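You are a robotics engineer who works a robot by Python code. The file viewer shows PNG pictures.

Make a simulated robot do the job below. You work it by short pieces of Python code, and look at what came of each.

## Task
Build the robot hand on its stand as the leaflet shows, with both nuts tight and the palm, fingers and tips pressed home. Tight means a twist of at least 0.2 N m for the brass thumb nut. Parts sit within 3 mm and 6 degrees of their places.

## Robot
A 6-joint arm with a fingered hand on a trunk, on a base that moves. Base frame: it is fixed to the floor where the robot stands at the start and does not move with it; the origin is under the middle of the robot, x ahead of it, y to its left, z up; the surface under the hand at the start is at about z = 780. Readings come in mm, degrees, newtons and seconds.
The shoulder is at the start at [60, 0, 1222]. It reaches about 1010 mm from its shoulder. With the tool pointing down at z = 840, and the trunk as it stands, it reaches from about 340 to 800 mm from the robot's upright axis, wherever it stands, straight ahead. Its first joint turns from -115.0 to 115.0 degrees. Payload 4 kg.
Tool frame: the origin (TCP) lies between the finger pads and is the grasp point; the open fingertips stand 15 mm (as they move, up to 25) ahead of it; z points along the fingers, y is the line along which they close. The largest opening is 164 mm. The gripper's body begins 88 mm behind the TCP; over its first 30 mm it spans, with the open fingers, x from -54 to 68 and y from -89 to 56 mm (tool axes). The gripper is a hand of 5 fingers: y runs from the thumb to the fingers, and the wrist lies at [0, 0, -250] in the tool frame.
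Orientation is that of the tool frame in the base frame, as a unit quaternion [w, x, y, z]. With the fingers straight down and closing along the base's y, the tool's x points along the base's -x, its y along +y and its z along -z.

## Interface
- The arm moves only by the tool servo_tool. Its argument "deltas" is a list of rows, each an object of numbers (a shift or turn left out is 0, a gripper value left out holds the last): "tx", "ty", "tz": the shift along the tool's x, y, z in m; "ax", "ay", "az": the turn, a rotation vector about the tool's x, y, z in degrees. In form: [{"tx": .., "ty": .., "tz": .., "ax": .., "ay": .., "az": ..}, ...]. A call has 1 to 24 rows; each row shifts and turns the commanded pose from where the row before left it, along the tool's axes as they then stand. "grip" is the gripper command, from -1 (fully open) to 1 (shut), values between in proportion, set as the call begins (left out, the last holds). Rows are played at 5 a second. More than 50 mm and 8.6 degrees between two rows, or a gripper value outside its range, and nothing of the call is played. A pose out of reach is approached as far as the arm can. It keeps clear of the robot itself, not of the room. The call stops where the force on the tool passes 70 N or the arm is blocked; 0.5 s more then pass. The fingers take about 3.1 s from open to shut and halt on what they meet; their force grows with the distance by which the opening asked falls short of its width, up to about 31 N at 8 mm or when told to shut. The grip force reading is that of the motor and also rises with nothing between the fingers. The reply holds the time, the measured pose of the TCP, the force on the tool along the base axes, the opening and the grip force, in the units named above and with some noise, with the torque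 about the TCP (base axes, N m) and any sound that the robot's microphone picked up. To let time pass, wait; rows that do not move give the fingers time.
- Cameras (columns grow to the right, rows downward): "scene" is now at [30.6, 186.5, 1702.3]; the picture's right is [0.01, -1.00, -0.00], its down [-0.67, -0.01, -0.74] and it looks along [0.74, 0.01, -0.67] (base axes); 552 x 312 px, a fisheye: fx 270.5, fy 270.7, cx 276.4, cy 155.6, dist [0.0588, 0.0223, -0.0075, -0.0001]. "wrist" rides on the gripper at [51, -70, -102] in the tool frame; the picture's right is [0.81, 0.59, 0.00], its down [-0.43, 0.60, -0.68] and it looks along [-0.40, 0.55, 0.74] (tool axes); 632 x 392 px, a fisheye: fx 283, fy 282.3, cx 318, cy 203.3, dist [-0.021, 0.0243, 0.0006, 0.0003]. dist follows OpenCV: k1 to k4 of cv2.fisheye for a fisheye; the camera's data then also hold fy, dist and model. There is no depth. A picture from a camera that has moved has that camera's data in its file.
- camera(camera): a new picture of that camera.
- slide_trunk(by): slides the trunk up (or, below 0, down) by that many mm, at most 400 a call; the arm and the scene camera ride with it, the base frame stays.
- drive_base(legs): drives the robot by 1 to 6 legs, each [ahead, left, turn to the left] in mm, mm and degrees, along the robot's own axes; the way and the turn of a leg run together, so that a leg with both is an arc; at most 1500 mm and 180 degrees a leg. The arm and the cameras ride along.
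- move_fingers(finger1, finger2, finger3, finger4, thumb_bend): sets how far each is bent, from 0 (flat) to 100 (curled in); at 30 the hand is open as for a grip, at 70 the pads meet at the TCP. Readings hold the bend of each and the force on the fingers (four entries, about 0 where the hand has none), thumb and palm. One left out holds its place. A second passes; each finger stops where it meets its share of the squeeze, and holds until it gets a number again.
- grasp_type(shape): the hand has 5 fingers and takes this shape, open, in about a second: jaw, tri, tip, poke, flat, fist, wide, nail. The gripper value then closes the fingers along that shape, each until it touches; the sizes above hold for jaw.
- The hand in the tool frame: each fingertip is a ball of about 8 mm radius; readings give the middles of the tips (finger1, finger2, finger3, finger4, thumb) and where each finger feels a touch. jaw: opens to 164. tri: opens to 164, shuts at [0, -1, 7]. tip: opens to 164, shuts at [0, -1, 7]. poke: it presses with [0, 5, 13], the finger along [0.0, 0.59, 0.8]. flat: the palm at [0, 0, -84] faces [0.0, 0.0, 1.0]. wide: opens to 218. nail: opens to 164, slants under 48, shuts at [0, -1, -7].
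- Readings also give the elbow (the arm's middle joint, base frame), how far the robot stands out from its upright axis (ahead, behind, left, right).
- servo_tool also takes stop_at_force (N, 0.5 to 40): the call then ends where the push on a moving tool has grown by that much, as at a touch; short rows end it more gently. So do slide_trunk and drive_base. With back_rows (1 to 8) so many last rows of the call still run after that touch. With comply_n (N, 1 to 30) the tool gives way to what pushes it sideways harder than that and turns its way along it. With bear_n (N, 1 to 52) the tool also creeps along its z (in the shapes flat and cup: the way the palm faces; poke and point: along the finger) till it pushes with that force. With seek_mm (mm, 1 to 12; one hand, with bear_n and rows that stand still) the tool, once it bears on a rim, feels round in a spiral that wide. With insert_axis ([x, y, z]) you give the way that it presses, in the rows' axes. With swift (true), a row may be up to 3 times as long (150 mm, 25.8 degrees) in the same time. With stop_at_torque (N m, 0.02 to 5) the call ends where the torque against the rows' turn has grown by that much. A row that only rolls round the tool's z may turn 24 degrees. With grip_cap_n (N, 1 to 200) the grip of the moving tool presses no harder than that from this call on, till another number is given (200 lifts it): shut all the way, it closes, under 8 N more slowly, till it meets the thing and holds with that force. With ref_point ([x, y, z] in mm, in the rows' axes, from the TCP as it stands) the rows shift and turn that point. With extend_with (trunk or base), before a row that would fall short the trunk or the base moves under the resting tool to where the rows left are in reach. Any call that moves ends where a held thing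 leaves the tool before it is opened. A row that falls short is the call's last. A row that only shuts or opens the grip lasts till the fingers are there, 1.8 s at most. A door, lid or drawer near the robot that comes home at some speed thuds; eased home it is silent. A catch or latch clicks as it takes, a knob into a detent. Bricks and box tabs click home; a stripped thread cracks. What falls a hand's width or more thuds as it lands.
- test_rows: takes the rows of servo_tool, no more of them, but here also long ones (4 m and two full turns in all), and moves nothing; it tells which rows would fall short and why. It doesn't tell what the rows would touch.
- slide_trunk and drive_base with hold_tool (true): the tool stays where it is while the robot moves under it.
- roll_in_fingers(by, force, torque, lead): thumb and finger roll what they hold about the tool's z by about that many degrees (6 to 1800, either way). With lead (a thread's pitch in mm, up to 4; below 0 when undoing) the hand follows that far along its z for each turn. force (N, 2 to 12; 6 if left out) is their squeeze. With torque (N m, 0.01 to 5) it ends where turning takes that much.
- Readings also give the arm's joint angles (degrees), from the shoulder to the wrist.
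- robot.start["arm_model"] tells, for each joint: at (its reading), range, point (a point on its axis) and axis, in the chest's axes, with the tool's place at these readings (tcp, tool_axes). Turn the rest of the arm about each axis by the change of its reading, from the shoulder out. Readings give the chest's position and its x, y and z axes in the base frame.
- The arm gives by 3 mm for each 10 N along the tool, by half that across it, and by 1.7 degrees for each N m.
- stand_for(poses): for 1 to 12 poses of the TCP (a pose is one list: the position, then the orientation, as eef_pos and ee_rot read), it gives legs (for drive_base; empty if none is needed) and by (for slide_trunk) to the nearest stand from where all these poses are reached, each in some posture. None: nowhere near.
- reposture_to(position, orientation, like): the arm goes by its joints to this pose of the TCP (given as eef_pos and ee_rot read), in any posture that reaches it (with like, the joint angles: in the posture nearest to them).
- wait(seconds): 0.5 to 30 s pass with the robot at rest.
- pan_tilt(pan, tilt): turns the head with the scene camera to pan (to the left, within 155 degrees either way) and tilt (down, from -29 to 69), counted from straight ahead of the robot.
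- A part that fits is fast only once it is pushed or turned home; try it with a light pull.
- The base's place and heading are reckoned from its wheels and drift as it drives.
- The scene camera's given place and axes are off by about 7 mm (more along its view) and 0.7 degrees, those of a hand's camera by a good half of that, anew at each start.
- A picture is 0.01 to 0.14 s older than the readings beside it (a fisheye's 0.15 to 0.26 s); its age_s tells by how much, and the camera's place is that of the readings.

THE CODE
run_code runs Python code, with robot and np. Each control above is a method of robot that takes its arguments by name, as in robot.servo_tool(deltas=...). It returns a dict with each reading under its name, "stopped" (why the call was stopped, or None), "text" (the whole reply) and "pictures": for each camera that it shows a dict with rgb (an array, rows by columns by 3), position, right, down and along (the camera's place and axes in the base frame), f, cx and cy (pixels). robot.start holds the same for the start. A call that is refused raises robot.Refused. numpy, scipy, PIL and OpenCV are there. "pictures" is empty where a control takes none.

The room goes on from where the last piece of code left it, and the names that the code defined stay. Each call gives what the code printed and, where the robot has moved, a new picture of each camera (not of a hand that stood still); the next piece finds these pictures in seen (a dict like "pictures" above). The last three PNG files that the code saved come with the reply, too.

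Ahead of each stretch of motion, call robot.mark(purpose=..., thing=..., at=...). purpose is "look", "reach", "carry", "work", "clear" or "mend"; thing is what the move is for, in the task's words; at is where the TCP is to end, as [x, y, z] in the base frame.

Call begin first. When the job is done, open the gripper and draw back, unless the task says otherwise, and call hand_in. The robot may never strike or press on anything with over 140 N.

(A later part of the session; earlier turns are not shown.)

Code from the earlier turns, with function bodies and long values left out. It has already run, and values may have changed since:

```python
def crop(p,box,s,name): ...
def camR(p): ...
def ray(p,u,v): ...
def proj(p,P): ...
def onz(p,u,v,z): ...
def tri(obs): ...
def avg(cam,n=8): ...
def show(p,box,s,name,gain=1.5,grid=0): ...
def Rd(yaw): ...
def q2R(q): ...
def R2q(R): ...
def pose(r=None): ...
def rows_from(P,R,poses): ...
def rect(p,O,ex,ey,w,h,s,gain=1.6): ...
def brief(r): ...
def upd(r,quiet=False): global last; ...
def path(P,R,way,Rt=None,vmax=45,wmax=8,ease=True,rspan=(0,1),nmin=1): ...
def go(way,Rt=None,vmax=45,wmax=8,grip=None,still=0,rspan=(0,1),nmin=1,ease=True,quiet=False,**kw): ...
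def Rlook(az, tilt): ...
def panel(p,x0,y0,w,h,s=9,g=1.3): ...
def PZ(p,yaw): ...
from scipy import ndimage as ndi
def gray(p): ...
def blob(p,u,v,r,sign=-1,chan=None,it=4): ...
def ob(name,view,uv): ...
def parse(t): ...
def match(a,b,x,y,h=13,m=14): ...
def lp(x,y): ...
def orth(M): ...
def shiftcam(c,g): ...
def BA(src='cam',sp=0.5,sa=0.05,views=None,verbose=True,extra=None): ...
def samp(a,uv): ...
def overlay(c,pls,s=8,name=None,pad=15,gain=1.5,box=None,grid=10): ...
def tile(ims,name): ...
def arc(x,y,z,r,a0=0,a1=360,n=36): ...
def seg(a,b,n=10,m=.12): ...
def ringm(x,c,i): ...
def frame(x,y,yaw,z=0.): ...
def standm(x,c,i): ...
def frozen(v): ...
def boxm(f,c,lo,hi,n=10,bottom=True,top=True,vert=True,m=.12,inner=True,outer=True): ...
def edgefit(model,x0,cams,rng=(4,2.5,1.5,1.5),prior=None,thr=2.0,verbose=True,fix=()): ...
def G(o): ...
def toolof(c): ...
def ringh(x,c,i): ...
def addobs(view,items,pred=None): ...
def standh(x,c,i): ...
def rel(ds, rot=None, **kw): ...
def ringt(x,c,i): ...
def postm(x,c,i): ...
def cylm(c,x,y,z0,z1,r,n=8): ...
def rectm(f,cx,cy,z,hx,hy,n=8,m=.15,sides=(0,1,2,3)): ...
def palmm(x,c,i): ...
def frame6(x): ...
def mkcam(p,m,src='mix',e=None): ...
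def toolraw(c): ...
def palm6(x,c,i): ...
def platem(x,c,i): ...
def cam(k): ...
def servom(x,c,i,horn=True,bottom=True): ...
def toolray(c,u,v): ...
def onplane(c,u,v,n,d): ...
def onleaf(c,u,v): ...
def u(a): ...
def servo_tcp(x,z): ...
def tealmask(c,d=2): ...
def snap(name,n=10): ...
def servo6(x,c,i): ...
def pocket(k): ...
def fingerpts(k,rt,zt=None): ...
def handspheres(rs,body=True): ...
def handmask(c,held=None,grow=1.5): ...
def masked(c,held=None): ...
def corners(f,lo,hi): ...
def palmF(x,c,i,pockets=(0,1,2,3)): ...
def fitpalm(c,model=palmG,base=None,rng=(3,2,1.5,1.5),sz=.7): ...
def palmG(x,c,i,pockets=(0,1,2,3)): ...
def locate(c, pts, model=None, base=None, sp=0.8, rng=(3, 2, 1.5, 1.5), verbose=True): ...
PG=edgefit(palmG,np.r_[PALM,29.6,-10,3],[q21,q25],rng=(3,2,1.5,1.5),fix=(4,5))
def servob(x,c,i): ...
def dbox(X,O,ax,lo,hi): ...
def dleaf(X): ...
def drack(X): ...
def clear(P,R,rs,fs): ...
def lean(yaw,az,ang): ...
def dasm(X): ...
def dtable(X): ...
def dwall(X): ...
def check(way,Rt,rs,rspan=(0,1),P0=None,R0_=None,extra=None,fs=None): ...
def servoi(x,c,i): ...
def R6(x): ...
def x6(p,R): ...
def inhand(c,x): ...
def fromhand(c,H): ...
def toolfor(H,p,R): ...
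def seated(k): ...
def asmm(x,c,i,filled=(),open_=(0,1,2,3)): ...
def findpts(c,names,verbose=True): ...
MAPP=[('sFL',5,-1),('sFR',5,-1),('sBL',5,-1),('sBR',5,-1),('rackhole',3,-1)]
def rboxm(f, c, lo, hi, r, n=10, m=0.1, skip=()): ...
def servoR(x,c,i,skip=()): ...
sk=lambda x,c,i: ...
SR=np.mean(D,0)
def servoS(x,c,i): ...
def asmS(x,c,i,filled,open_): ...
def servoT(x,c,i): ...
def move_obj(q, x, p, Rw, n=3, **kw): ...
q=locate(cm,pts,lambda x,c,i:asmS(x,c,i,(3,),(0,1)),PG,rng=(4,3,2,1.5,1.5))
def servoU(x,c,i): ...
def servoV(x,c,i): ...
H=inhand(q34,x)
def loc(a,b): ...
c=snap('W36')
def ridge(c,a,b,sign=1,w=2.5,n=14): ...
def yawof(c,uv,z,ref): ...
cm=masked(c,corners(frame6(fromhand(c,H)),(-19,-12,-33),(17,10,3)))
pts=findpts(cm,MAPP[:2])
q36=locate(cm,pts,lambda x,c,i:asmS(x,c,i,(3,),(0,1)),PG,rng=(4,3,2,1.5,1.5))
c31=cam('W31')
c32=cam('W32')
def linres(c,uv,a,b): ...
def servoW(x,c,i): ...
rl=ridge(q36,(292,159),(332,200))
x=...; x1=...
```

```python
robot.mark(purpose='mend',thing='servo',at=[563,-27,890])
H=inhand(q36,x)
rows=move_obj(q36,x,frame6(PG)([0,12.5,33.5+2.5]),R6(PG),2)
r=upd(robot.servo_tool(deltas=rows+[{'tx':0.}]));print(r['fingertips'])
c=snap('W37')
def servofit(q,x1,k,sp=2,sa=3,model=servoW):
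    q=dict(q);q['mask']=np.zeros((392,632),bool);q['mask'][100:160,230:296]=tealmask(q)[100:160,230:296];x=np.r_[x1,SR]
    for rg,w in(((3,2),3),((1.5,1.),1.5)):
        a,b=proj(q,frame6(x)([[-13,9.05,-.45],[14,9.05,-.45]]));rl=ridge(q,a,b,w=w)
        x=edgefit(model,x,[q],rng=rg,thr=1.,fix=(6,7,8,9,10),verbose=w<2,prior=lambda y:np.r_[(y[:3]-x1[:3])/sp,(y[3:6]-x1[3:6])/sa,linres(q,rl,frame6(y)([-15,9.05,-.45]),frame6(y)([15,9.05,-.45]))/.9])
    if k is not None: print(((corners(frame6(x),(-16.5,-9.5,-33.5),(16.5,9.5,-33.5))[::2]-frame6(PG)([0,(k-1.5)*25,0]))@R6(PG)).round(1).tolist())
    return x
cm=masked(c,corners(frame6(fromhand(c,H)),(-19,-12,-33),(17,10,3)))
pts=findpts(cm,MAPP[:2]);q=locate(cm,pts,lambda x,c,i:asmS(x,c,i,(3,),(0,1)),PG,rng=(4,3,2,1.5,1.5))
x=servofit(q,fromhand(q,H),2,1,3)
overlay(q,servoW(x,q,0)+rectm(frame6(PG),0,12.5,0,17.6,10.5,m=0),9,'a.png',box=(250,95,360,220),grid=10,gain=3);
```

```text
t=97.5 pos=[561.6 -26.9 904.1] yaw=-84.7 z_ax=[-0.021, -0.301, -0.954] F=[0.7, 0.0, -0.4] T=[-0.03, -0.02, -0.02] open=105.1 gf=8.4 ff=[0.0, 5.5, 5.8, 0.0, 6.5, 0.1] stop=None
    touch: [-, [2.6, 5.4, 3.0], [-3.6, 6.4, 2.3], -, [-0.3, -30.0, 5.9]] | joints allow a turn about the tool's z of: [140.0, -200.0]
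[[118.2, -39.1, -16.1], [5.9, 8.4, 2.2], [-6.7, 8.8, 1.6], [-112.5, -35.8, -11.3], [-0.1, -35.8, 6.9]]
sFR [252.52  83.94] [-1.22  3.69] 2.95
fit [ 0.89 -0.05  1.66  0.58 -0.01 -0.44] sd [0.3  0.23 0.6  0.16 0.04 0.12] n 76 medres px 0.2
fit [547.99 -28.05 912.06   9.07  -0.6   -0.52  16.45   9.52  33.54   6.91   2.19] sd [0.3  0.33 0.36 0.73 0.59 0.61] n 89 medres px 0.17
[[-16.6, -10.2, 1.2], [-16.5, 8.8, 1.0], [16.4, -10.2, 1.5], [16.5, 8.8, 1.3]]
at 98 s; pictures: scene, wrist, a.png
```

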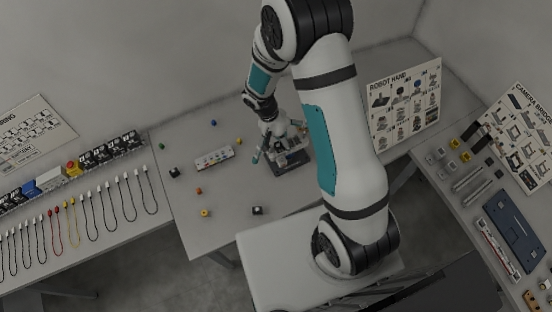

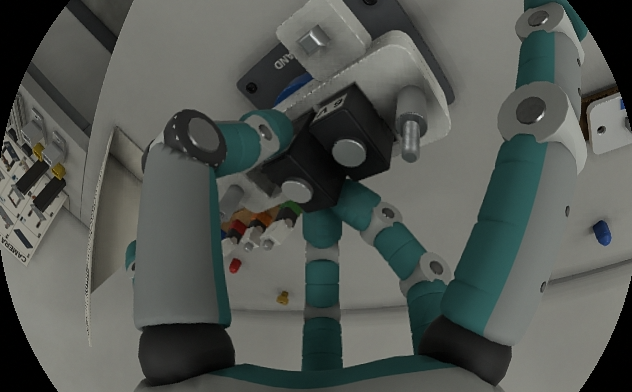

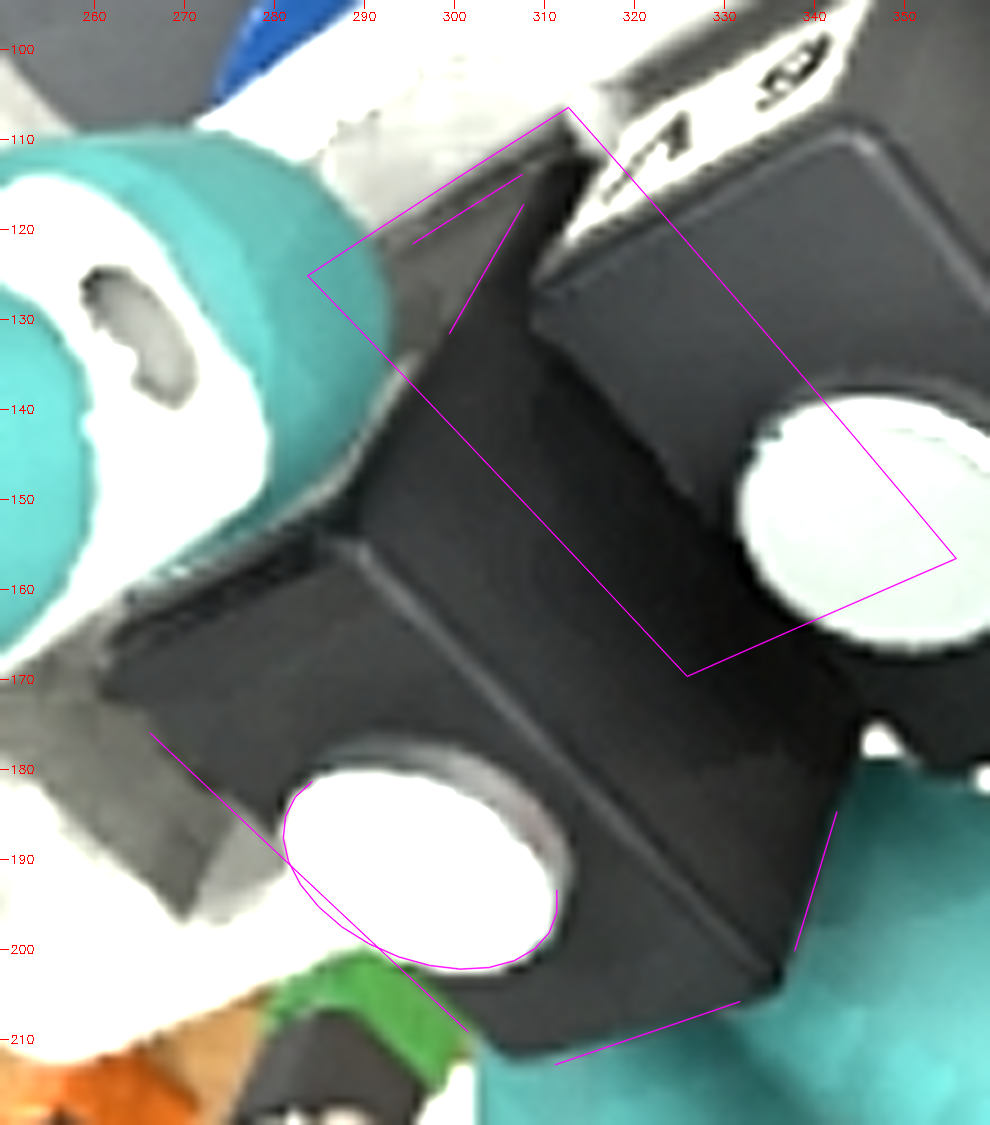

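```python
robot.mark(purpose='carry',thing='servo',at=[562,-26,890])
z0=pose()[0][2]
r=rel([loc(0,.7)+[0,0,-.3],[0,0,-1.2]]+[[0,0,-1.5]]*2+[[0,0,-2.2]]*5,stop_at_force=3.5)
print('went',z0-pose()[0][2],r['fingertips'])
c=snap('W38');show(c,(220,60,400,230),5,'a.png',2.2,20);
```

```text
t=99.1 pos=[562.4 -26.7 902.8] yaw=-84.6 z_ax=[-0.022, -0.302, -0.953] F=[-0.4, 0.3, 0.6] T=[-0.03, 0.02, 0.02] open=105.1 gf=8.8 ff=[0.0, 5.1, 5.5, 0.0, 6.9, 0.0] stop=stopped in row 5: the force on the tool changed by as much as was asked; the commanded pose now lies on the row's line, as far along as the tool got
    touch: [-, [2.9, 6.2, 1.5], [-4.0, 6.0, 2.1], -, [-0.1, -30.9, 6.2]] | joints allow a turn about the tool's z of: [140.0, -200.0] | stopped in row 5: the force on the tool changed by as much as was asked; the commanded pose now lies on the row's line, as far along as the tool got
went 1.3000000000000682 [[118.2, -39.1, -16.1], [5.9, 8.4, 2.2], [-5.4, 10.0, 2.4], [-112.5, -35.8, -11.3], [-0.1, -35.8, 6.9]]
at 99 s; pictures: scene, wrist, a.png
```

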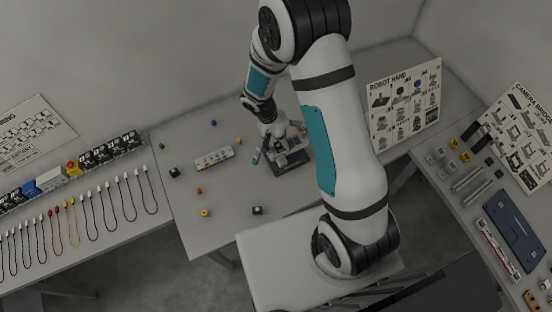

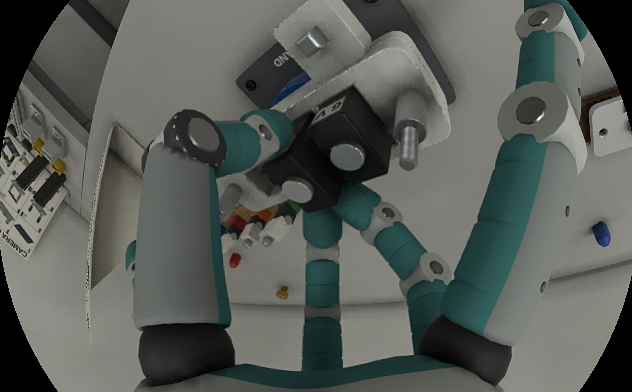

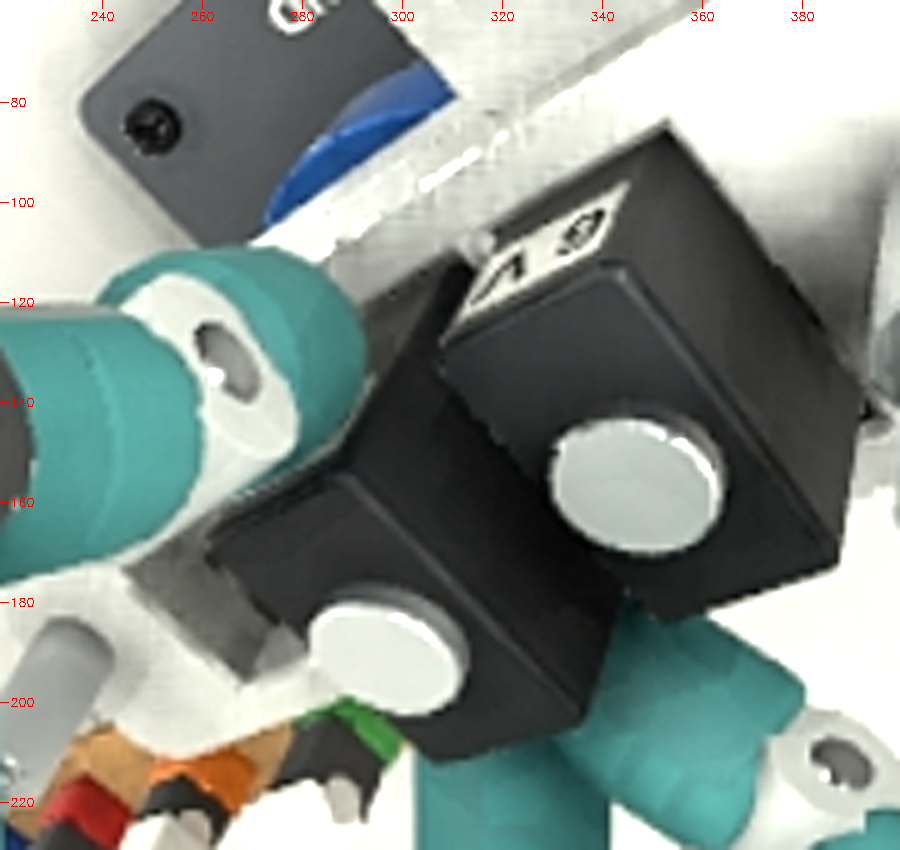

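```python
H=inhand(q,x)
cm=masked(c,corners(frame6(fromhand(c,H)),(-19,-12,-33),(17,10,3)))
pts=findpts(cm,MAPP[:2]);q=locate(cm,pts,lambda x,c,i:asmS(x,c,i,(3,),(0,1)),PG,rng=(4,3,2,1.5,1.5))
x=servofit(q,fromhand(q,H),2,1,3)
a=overlay(q,servoW(x,q,0)+rectm(frame6(PG),0,12.5,0,17.6,10.5,m=0),7,box=(250,95,360,220),grid=10,gain=3)
tile([a,show(cam('W21'),(335,115,440,215),8,None,1.5,10)],'a.png')
show(cam('W28'),(240,105,360,225),9,'b.png',1.6,10);
```

```text
sFR [250.63  84.78] [-0.07  0.22] 3.28
fit [0.05 0.28 0.46 0.01 0.01 0.  ] sd [0.18 0.1  0.32 0.05 0.05 0.04] n 78 medres px 0.26
fit [548.21 -27.21 910.05   9.04  -2.07   0.27  16.45   9.52  33.54   6.91   2.19] sd [0.37 0.41 0.44 0.88 0.7  0.77] n 82 medres px 0.17
[[-16.7, -10.2, -0.3], [-16.6, 8.8, -1.0], [16.3, -10.3, -0.4], [16.4, 8.7, -1.1]]
at 99 s; pictures: a.png, b.png
```

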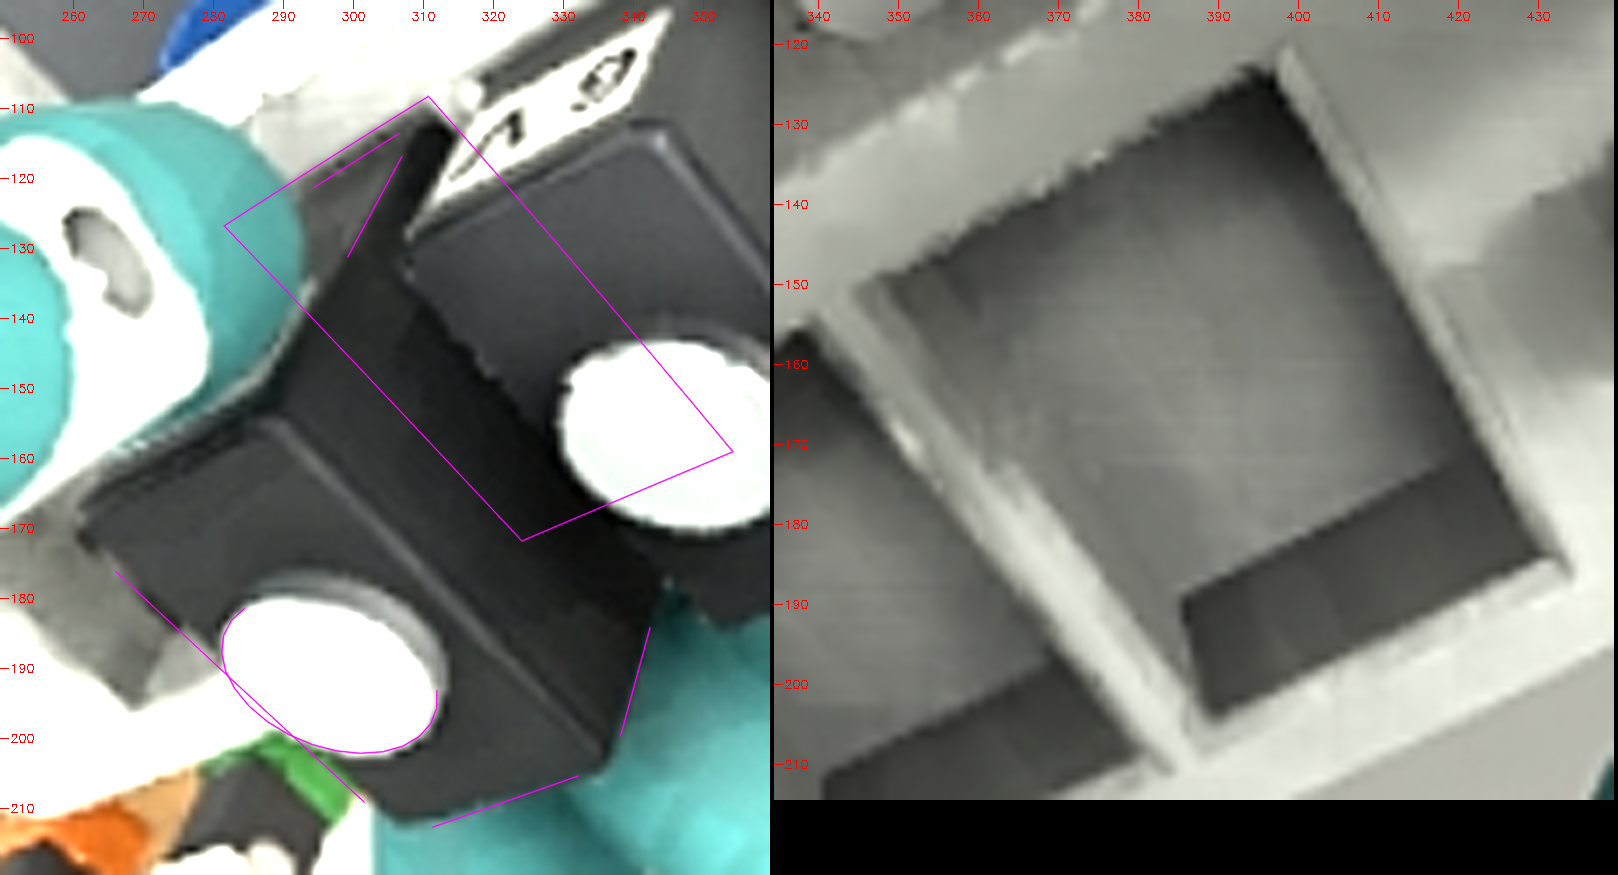

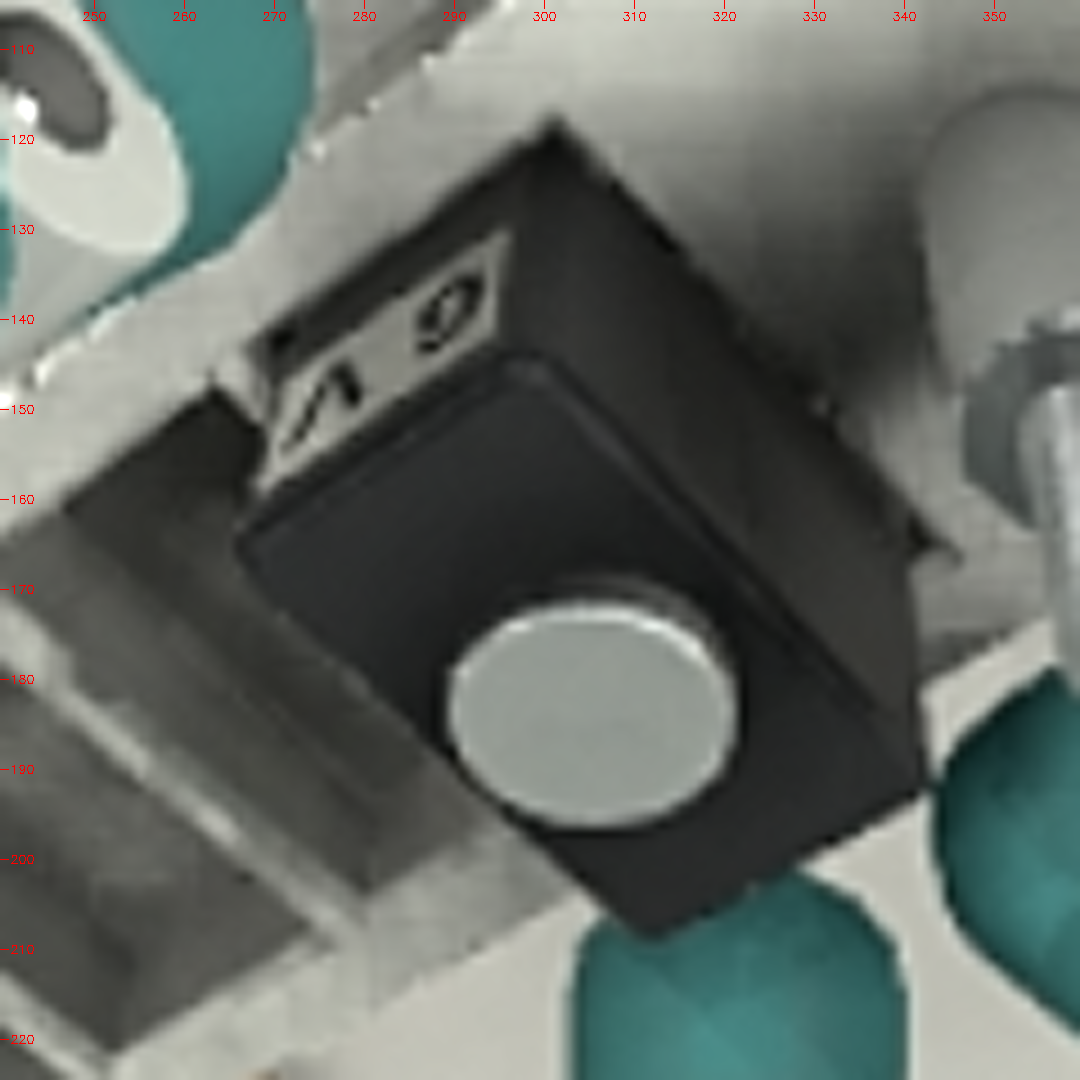

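```python
r=rel([loc(.1,1.1)+[0,0,-.2],[0,0,-1.2]]+[[0,0,-1.5]]*2+[[0,0,-2.2]]*4,stop_at_force=6)
print('went',z0-pose()[0][2],r['fingertips'])
c=snap('W39');show(c,(220,60,400,230),5,'a.png',2.2,20);
```

```text
t=101.3 pos=[561.5 -26.3 893. ] yaw=-84.6 z_ax=[-0.022, -0.302, -0.953] F=[-0.7, -0.8, 1.2] T=[-0.02, 0.04, 0.05] open=105.1 gf=5.8 ff=[0.0, 0.0, 5.1, 0.1, 5.8, 0.0] stop=stopped in row 8: the force on the tool changed by as much as was asked; the commanded pose now lies on the row's line, as far along as the tool got
    touch: [-, -, [-4.2, 6.1, 2.3], -, [0.4, -30.8, 7.4]] | joints allow a turn about the tool's z of: [140.0, -200.0] | stopped in row 8: the force on the tool changed by as much as was asked; the commanded pose now lies on the row's line, as far along as the tool got
went 11.100000000000023 [[118.2, -39.1, -16.1], [5.9, 8.4, 2.2], [-6.5, 9.3, 1.8], [-112.5, -35.8, -11.3], [0.6, -37.0, 6.2]]
at 101 s; pictures: scene, wrist, a.png
```

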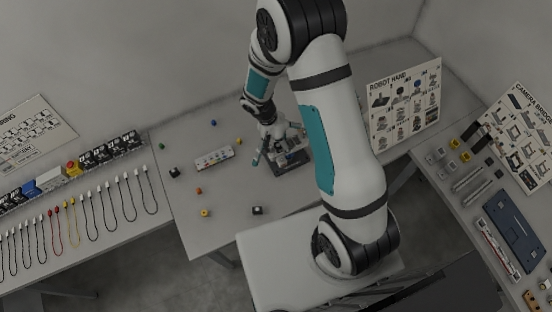

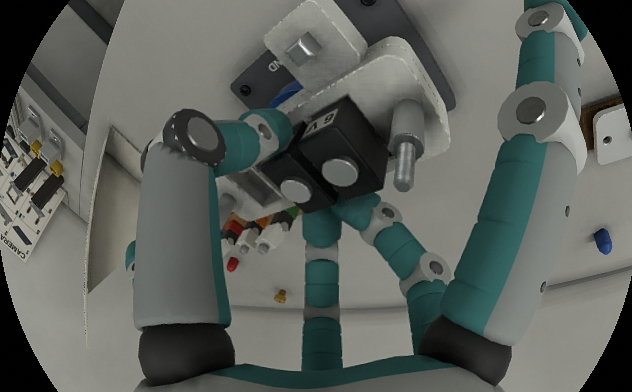

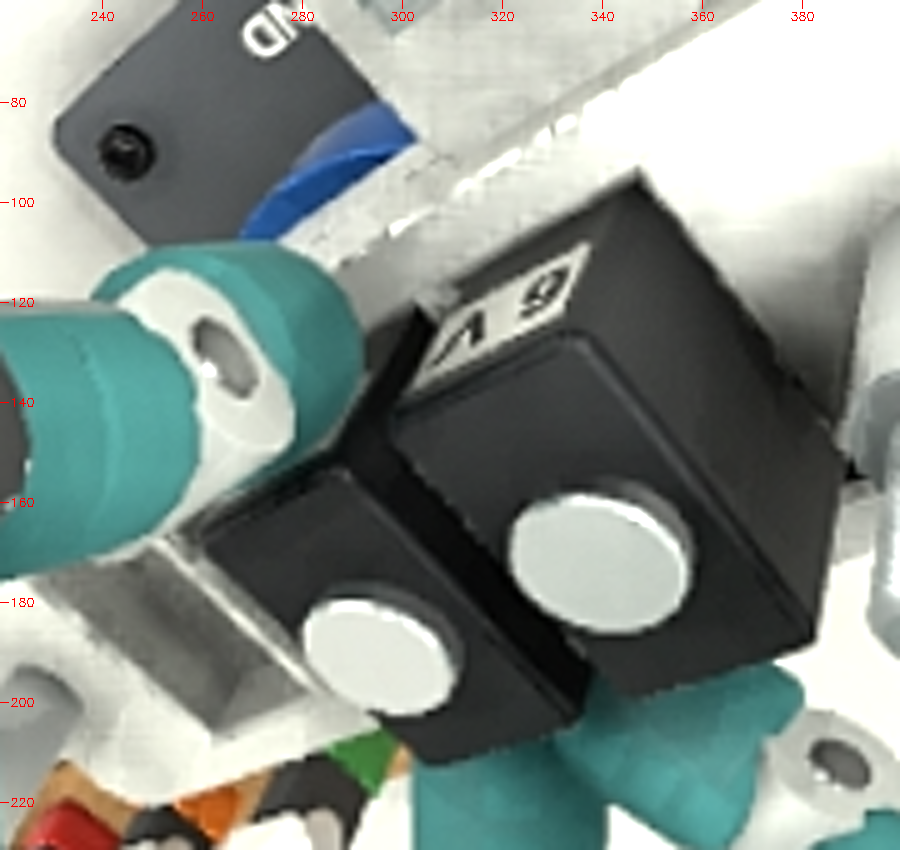

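```python
robot.mark(purpose='clear',thing='servo',at=[561,-20,955])
r=upd(robot.move_fingers(finger2=63,finger3=63,thumb_bend=50));print(r['fingertips'])
c=snap('W40');cm=masked(c)
q=locate(cm,findpts(cm,MAPP[:2]),lambda x,c,i:asmS(x,c,i,(2,3),(0,1)),PG,rng=(4,3,2,1.5,1.5))
def hornm(x,c,i):
    az=np.degrees(np.arctan2(x[1]-c['position'][1],x[0]-c['position'][0]));return [(arc(x[0],x[1],x[2],x[3],az-120,az+120,24),0)]
q['mask']=tealmask(q)
for k in(2,3):
    p=frame6(PG)([0,(k-1.5)*25,25]);h=edgefit(hornm,[*p,6.91],[q],rng=(4,3,2,1.5),verbose=False,prior=lambda y:(y[:2]-p[:2])/.3);print(k,(h[:3]-frame6(PG)([0,(k-1.5)*25,0]))@R6(PG),h[3])
c1=cam('W1')
p3=onz(c1,441,215,817);p1=onz(c1,396,290,817);print(p3,p1)
x3=edgefit(servoR,[p3[0],p3[1],814.5,85,0,0,*SR],[c1],rng=(3,2,1.5),fix=(2,4,5,6,7,8,9,10))
best=[]
for yw in(-60,-30,0,30,60,90):
    xx=edgefit(servoR,[p1[0],p1[1],814.5,yw,0,0,*SR],[c1],rng=(3,2,1.5),fix=(2,4,5,6,7,8,9,10));best.append(xx)
tile([overlay(c1,servoR(x3,c1,0),12,pad=8),overlay(c1,servoR(best[3],c1,0),12,pad=8),show(cam('W4'),(570,30,625,85),10,None)],'a.png')
show(q,(220,60,400,230),4,'b.png',2,20);
```

```text
t=102.6 pos=[562.  -24.9 893.4] yaw=-84.7 z_ax=[-0.021, -0.301, -0.954] F=[-0.9, -1.1, 3.0] T=[0.0, 0.04, 0.02] open=105.4 gf=1.6 ff=[0.1, 3.0, 0.1, 0.0, 0.0, 0.0] stop=None
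    mean force: [-0.65, -0.86, 1.98] | touch: [-, [10.9, 7.0, 11.4], -, -, -]
[[118.2, -39.1, -16.1], [7.8, 12.0, 2.9], [-12.3, 15.4, 2.5], [-112.5, -35.8, -11.3], [-0.3, -49.3, 6.0]]
fit [ 0.48 -0.27  0.35  0.01  0.    0.02] sd [0.18 0.1  0.25 0.05 0.04 0.06] n 131 medres px 0.38
2 [ 0.06  0.03 24.96] 6.964843423717282
3 [-0.01 -0.01 25.14] 6.8963002081683085
[378.5  120.44 817.  ] [609.45 371.43 817.  ]
fit [377.73 122.05 814.5   71.67   0.     0.    16.45   9.52  33.54   6.91   2.19] sd [0.3  0.57 1.83] n 77 medres px 0.17
fit [610.15 372.67 814.5  -12.52   0.     0.    16.45   9.52  33.54   6.91   2.19] sd [0.82 1.75 5.18] n 73 medres px 0.31
fit [610.7  373.48 814.5  -19.57   0.     0.    16.45   9.52  33.54   6.91   2.19] sd [0.75 1.9  3.12] n 66 medres px 0.39
fit [610.25 372.71 814.5  -13.04   0.     0.    16.45   9.52  33.54   6.91   2.19] sd [0.8  1.74 5.01] n 73 medres px 0.3
fit [610.41 373.21 814.5  -19.18   0.     0.    16.45   9.52  33.54   6.91   2.19] sd [0.72 1.69 3.34] n 61 medres px 0.4
fit [609.39 368.85 814.5   37.54   0.     0.    16.45   9.52  33.54   6.91   2.19] sd [0.64 1.18 4.17] n 54 medres px 0.17
fit [613.18 380.92 814.5  105.84   0.     0.    16.45   9.52  33.54   6.91   2.19] sd [0.47 1.02 3.08] n 71 medres px 0.14
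at 103 s; pictures: scene, wrist, a.png, b.png
```

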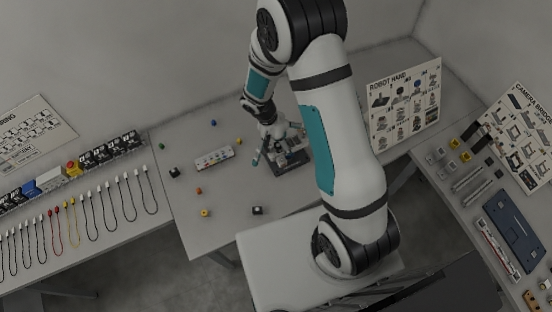

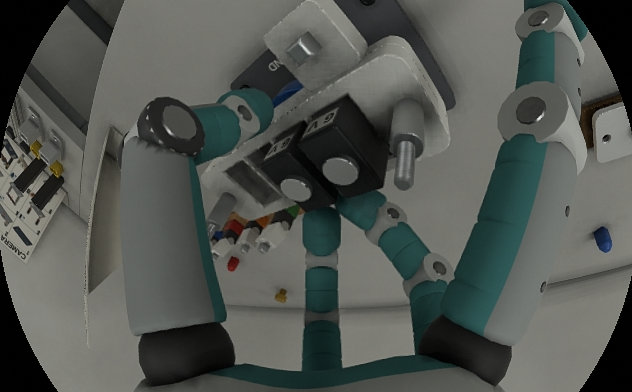

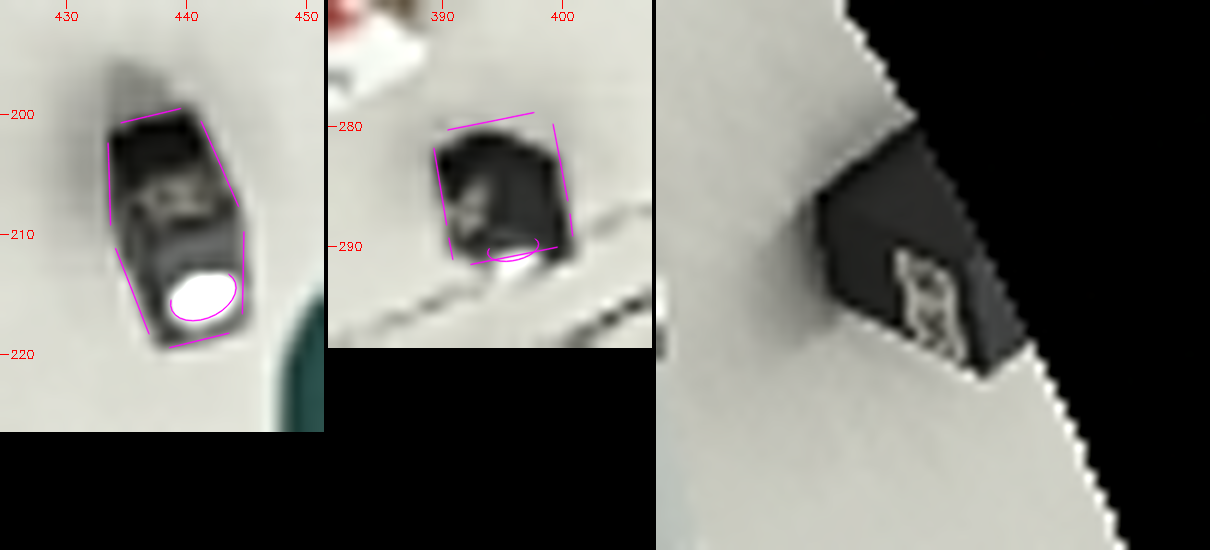

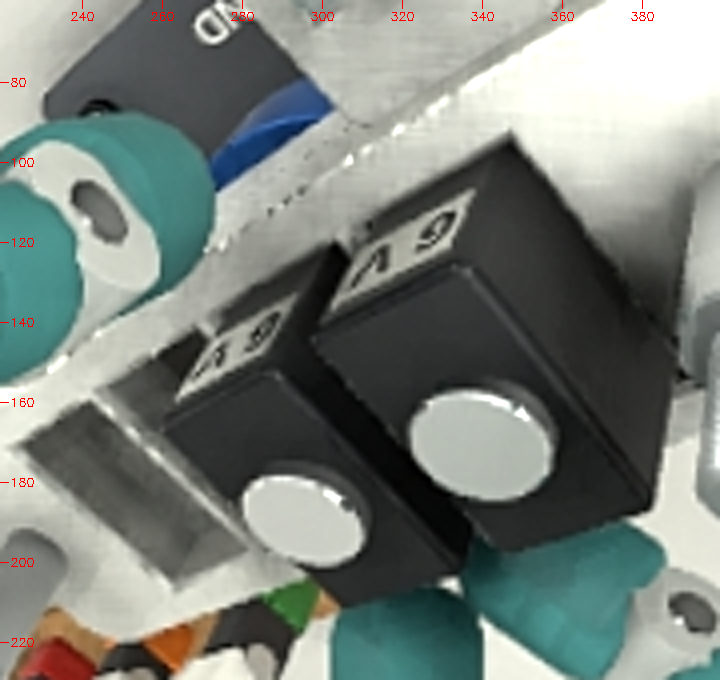

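```python
def servo_tcp(x,z): return np.array([x[0],x[1],z])+12*u(x[2])
T=servo_tcp([x3[0],x3[1],x3[3]],856);Rt=Rd(x3[3]-90);P,R=pose()
way=[P+[1,3,66],[450,95,935],T];rs=[124,23,23,118,50]
o=check(way,Rt,rs,(.12,.9))
robot.mark(purpose='reach',thing='servo',at=(T-[0,0,43]).tolist())
if min(v[0] for v in o.values())>8:
    r=go(way,Rt,vmax=38,rspan=(.12,.9),still=1,grip_cap_n=16);print(r['fingertips'],r['joint angles'])
    c=snap('W41');x=edgefit(servoR,x3,[masked(c)],rng=(10,6,3,2,1.5),fix=(2,4,5,6,7,8,9,10));overlay(c,servoR(x,c,0),7,'a.png',pad=30);print(c['tool'][0])
```

```text
{'leaf': (202.8, np.float64(0.11)), 'rack': (117.5, np.float64(0.0)), 'asm': (12.2, np.float64(0.3)), 'table': (60.2, np.float64(0.98)), 'wall': (327.7, np.float64(0.09))} every row is in reach
t=105.9 pos=[382.2 132.1 854.2] yaw=-18.2 z_ax=[0.0, 0.002, -1.0] F=[0.1, 0.4, -0.5] T=[-0.02, 0.04, 0.01] open=97.1 gf=0.1 ff=[0.1, 0.0, 0.0, 0.1, 0.0, 0.1] stop=None
    joints allow a turn about the tool's z of: [220.0, -140.0]
[[109.7, -35.1, -10.1], [12.4, 17.8, 6.8], [-13.4, 18.1, 7.3], [-112.5, -35.8, -11.3], [-0.3, -49.3, 6.0]] [-31.4, 30.9, 0.0, 144.2, 1.2, 4.8, -41.5]
fit [376.77 125.25 814.5   75.28   0.     0.    16.45   9.52  33.54   6.91   2.19] sd [0.1  0.08 0.68] n 74 medres px 0.15
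[381.55 132.24 854.47]
at 106 s; pictures: scene, wrist, a.png
```

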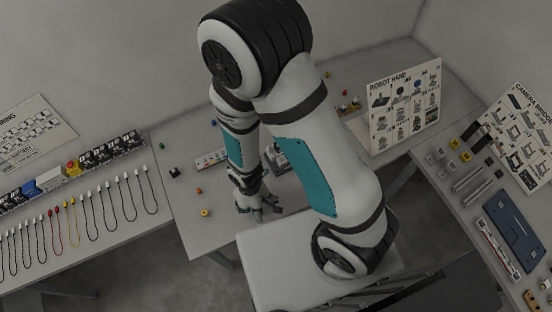

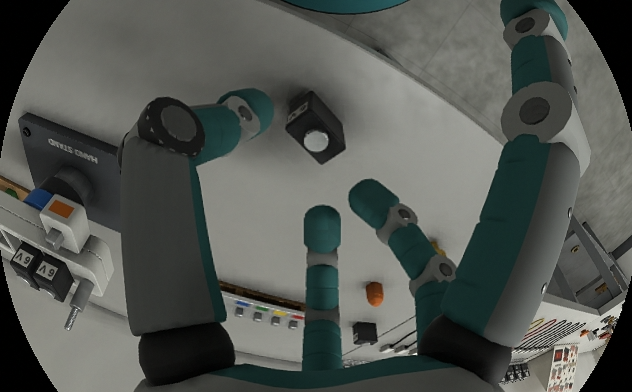

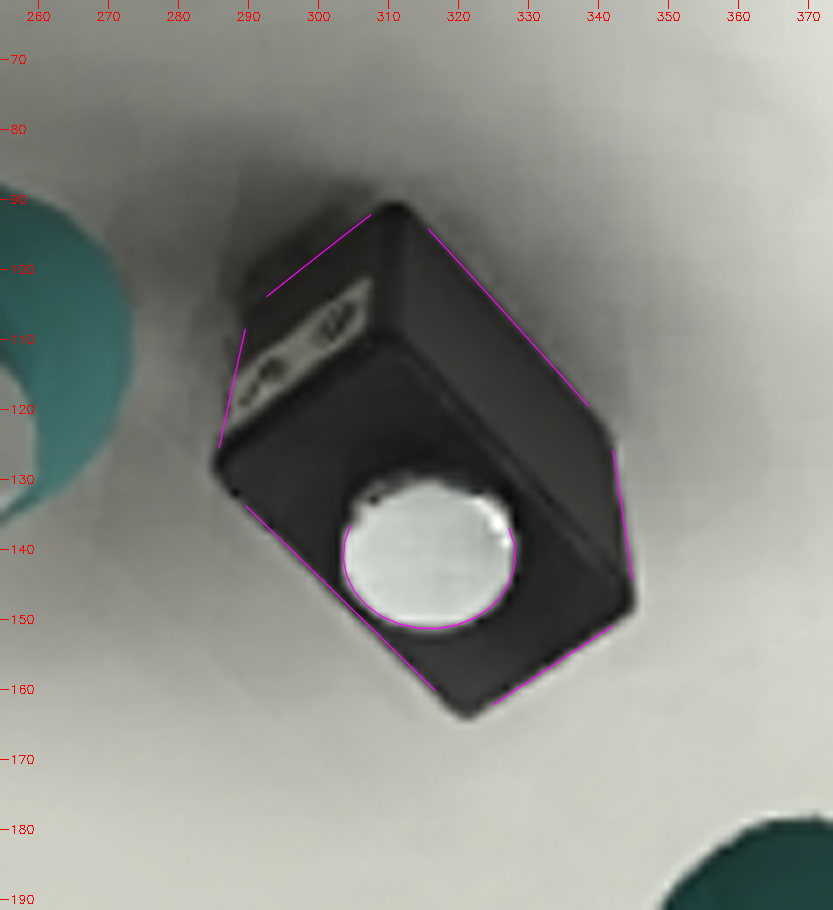

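```python
def toolyaw(R): return float(np.degrees(np.arctan2(-R[0,1],R[1,1])))
def pick_servo(c,x,name):
    Pc,Rc=c['tool'];d=servo_tcp([x[0],x[1],x[3]],813.5)-Pc;dy=x[3]-90-toolyaw(Rc);print(d,dy)
    h=d*[1,1,0];v=d*[0,0,1]
    r=rel([h*.5+v*.15,h*.5+v*.25,v*.28,v*.2,v*.12],rot=[[0,0,dy/2]]*2)
    r=upd(robot.move_fingers(finger2=79,finger3=79,thumb_bend=58));print(r['fingertips'],r['bend'])
    c=snap(name);Pc,Rc=c['tool'];p=Pc+Rc@[0,-12,0]
    y=servofit(c,np.array([p[0],p[1],814.5,x[3],0,0]),None,1.5,2,model=servoR)
    overlay(c,servoR(y,c,0),7,'a.png',gain=2.2);H=inhand(c,y);print(H[0]);return c,y,H
c41=c;x3=x.copy()
c,y,H=pick_servo(c,x,'W42')
show(c41,(0,100,130,340),6,'b.png',1.8,20);
```

```text
[ -1.72   4.62 -40.97] 3.5058481671619752
t=107.4 pos=[377.9 137.3 813.4] yaw=-14.8 z_ax=[-0.002, -0.002, -1.0] F=[-0.1, 0.3, -0.3] T=[-0.02, 0.0, 0.0] open=97.1 gf=0.1 ff=[0.1, 0.0, 0.0, 0.0, 0.0, 0.1] stop=None
    joints allow a turn about the tool's z of: [320.0, -210.0]
t=108.6 pos=[378.4 137.1 813.6] yaw=-14.7 z_ax=[-0.002, -0.002, -1.0] F=[1.3, 0.6, 0.5] T=[-0.01, -0.02, -0.03] open=96.0 gf=10.4 ff=[0.0, 6.7, 5.8, 0.1, 9.5, 0.0] stop=None
    mean force: [0.14, 0.01, 0.5] | touch: [-, [4.9, 5.1, 2.8], [-3.9, 5.4, 4.1], -, [0.8, -29.4, 6.8]]
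[[109.7, -35.1, -10.1], [7.1, 9.4, 3.0], [-6.8, 9.7, 3.5], [-112.5, -35.8, -11.3], [0.3, -35.7, 6.6]] [9.0, 70.0, 70.0, 0.0, 57.0]
fit [376.15 121.77 814.43  75.03  -0.61  -2.04  16.45   9.52  33.54   6.91   2.19] sd [0.25 0.22 0.38 0.4  0.26 0.49] n 93 medres px 0.15
[ -0.04 -15.24  -1.17]
at 109 s; pictures: scene, wrist, a.png, b.png
```

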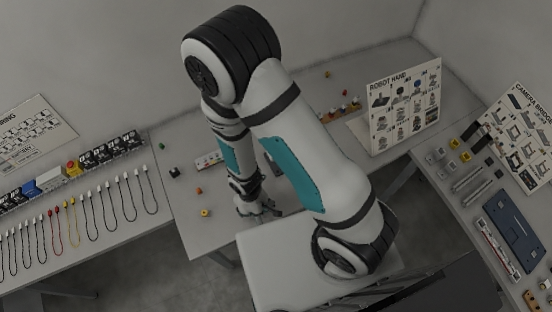

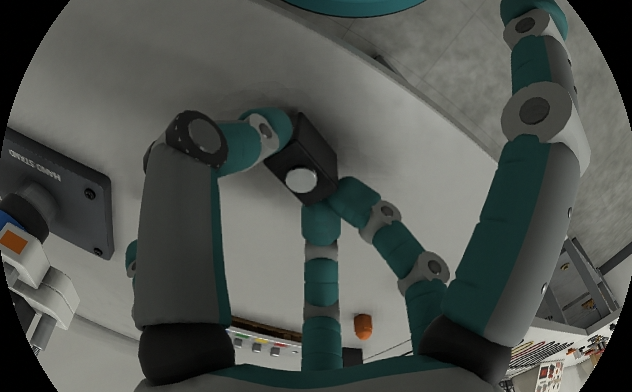

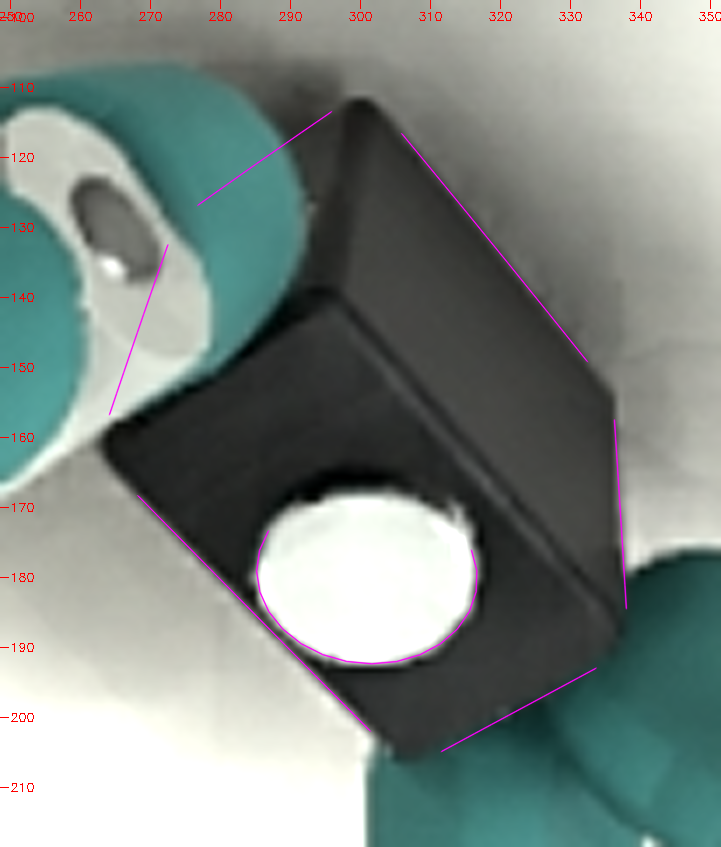

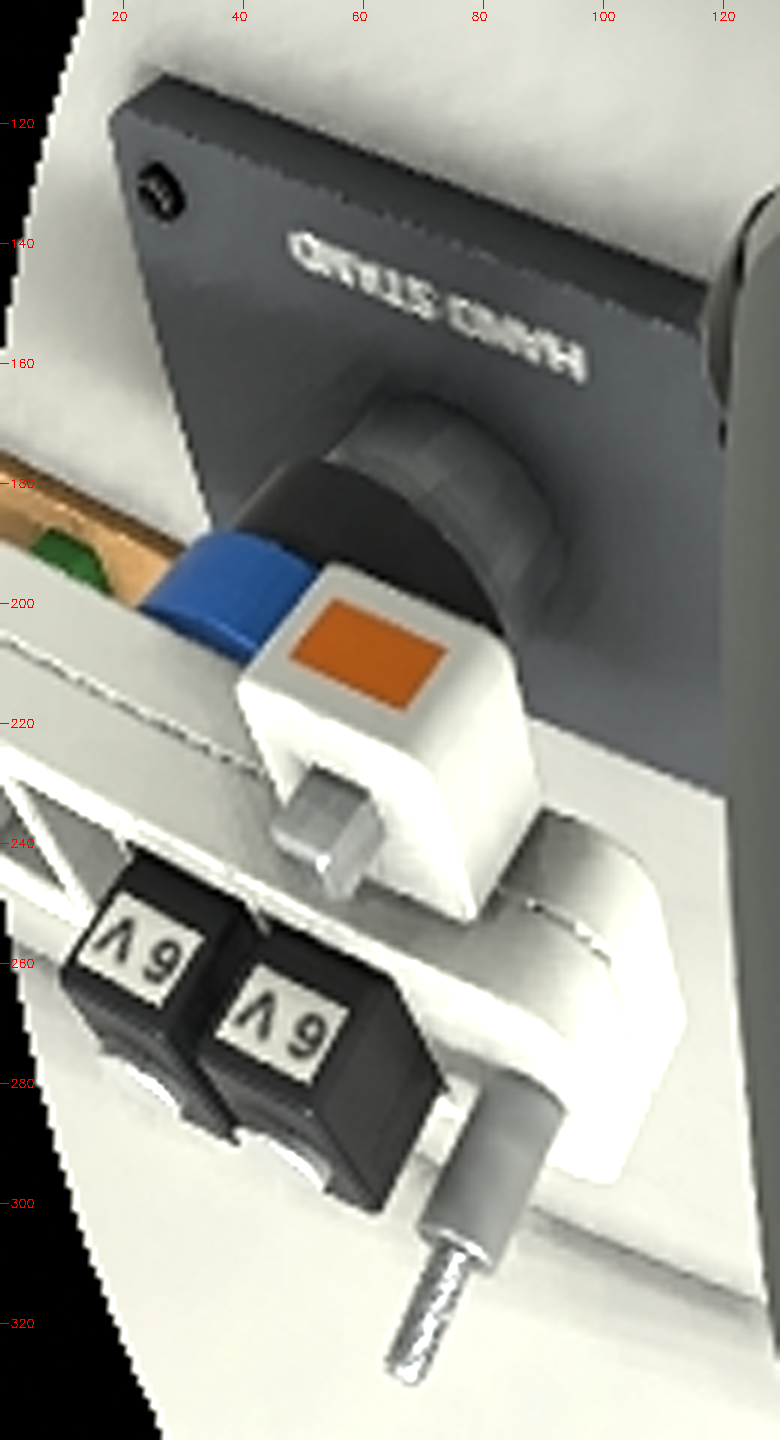

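```python
def carry_servo(H,k,via,name,filled,rspan):
    T,Rt=toolfor(H,frame6(PG)([0,(k-1.5)*25,33.5+7]),R6(PG));P,R=pose()
    way=via+[[T[0],T[1],968],T]
    ex_=np.array([[*(H[0]+H[1]@[a,0,-b]),12] for a in(-8,8) for b in(10,23)])
    o=check(way[:-1],Rt,[115,12,12,118,36],rspan,extra=ex_)
    if min(v[0] for kk,v in o.items() if kk!='table')<8: return
    robot.mark(purpose='carry',thing='servo',at=(T-[0,0,19]).tolist())
    r=go(way,Rt,vmax=38,rspan=rspan,still=2)
    return look_servo(H,k,name,filled)
def look_servo(H,k,name,filled):
    c=snap(name);cm=masked(c,corners(frame6(fromhand(c,H)),(-19,-12,-33),(17,10,3)))
    op=tuple(j for j in range(4) if j not in filled)
    q=locate(cm,findpts(cm,MAPP[:2]),lambda x,c,i:asmS(x,c,i,filled,op),PG,rng=(4,3,2,1.5,1.5))
    x1=fromhand(q,H);print(x1)
    x=servofit(q,x1,k,.7,2,model=lambda x,c,i:servoR(x,c,i,skip=((0,1,0),(1,0,0))))
    overlay(q,servoR(x,q,0)+asmS(PG,q,0,filled,op),5,'a.png',box=(215,10,470,230),grid=20,gain=2.2)
    return q,x
P,R=pose()
q,x=carry_servo(H,0,[P+[3,0,50],[440,90,965]],'W43',(2,3),(.12,.8))
```

```text
{'leaf': (140.4, np.float64(0.98)), 'rack': (118.1, np.float64(0.98)), 'asm': (22.8, np.float64(0.98)), 'table': (6.7, np.float64(0.0)), 'wall': (334.4, np.float64(0.98))} every row is in reach
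t=112.1 pos=[572.7 -76.2 916.6] yaw=-80.5 z_ax=[-0.033, 0.004, -0.999] F=[1.1, 0.3, 0.0] T=[0.03, 0.0, -0.01] open=95.9 gf=10.8 ff=[0.0, 6.8, 6.3, 0.1, 9.7, 0.1] stop=None
    mean force: [0.15, -0.39, -0.94] | touch: [-, [5.4, 5.9, 4.2], [-4.3, 6.0, 4.1], -, [0.0, -29.6, 6.9]] | joints allow a turn about the tool's z of: [190.0, -150.0]
sFR [255.56  67.6 ] [-0.81  0.14] 4.18
fit [ 0.03  1.6   2.75  0.01 -0.01 -0.1 ] sd [0.14 0.19 0.38 0.04 0.04 0.08] n 116 medres px 0.35
[557.65 -76.62 920.42   9.24   0.09  -0.4 ]
fit [559.31 -76.3  920.47  10.3    0.36   0.63  16.45   9.52  33.54   6.91   2.19] sd [0.27 0.14 0.36 0.61 0.64 0.86] n 78 medres px 0.14
[[-13.5, -9.4, 9.8], [-13.9, 9.6, 9.9], [19.5, -8.7, 9.5], [19.1, 10.3, 9.6]]
at 112 s; pictures: scene, wrist, a.png
```

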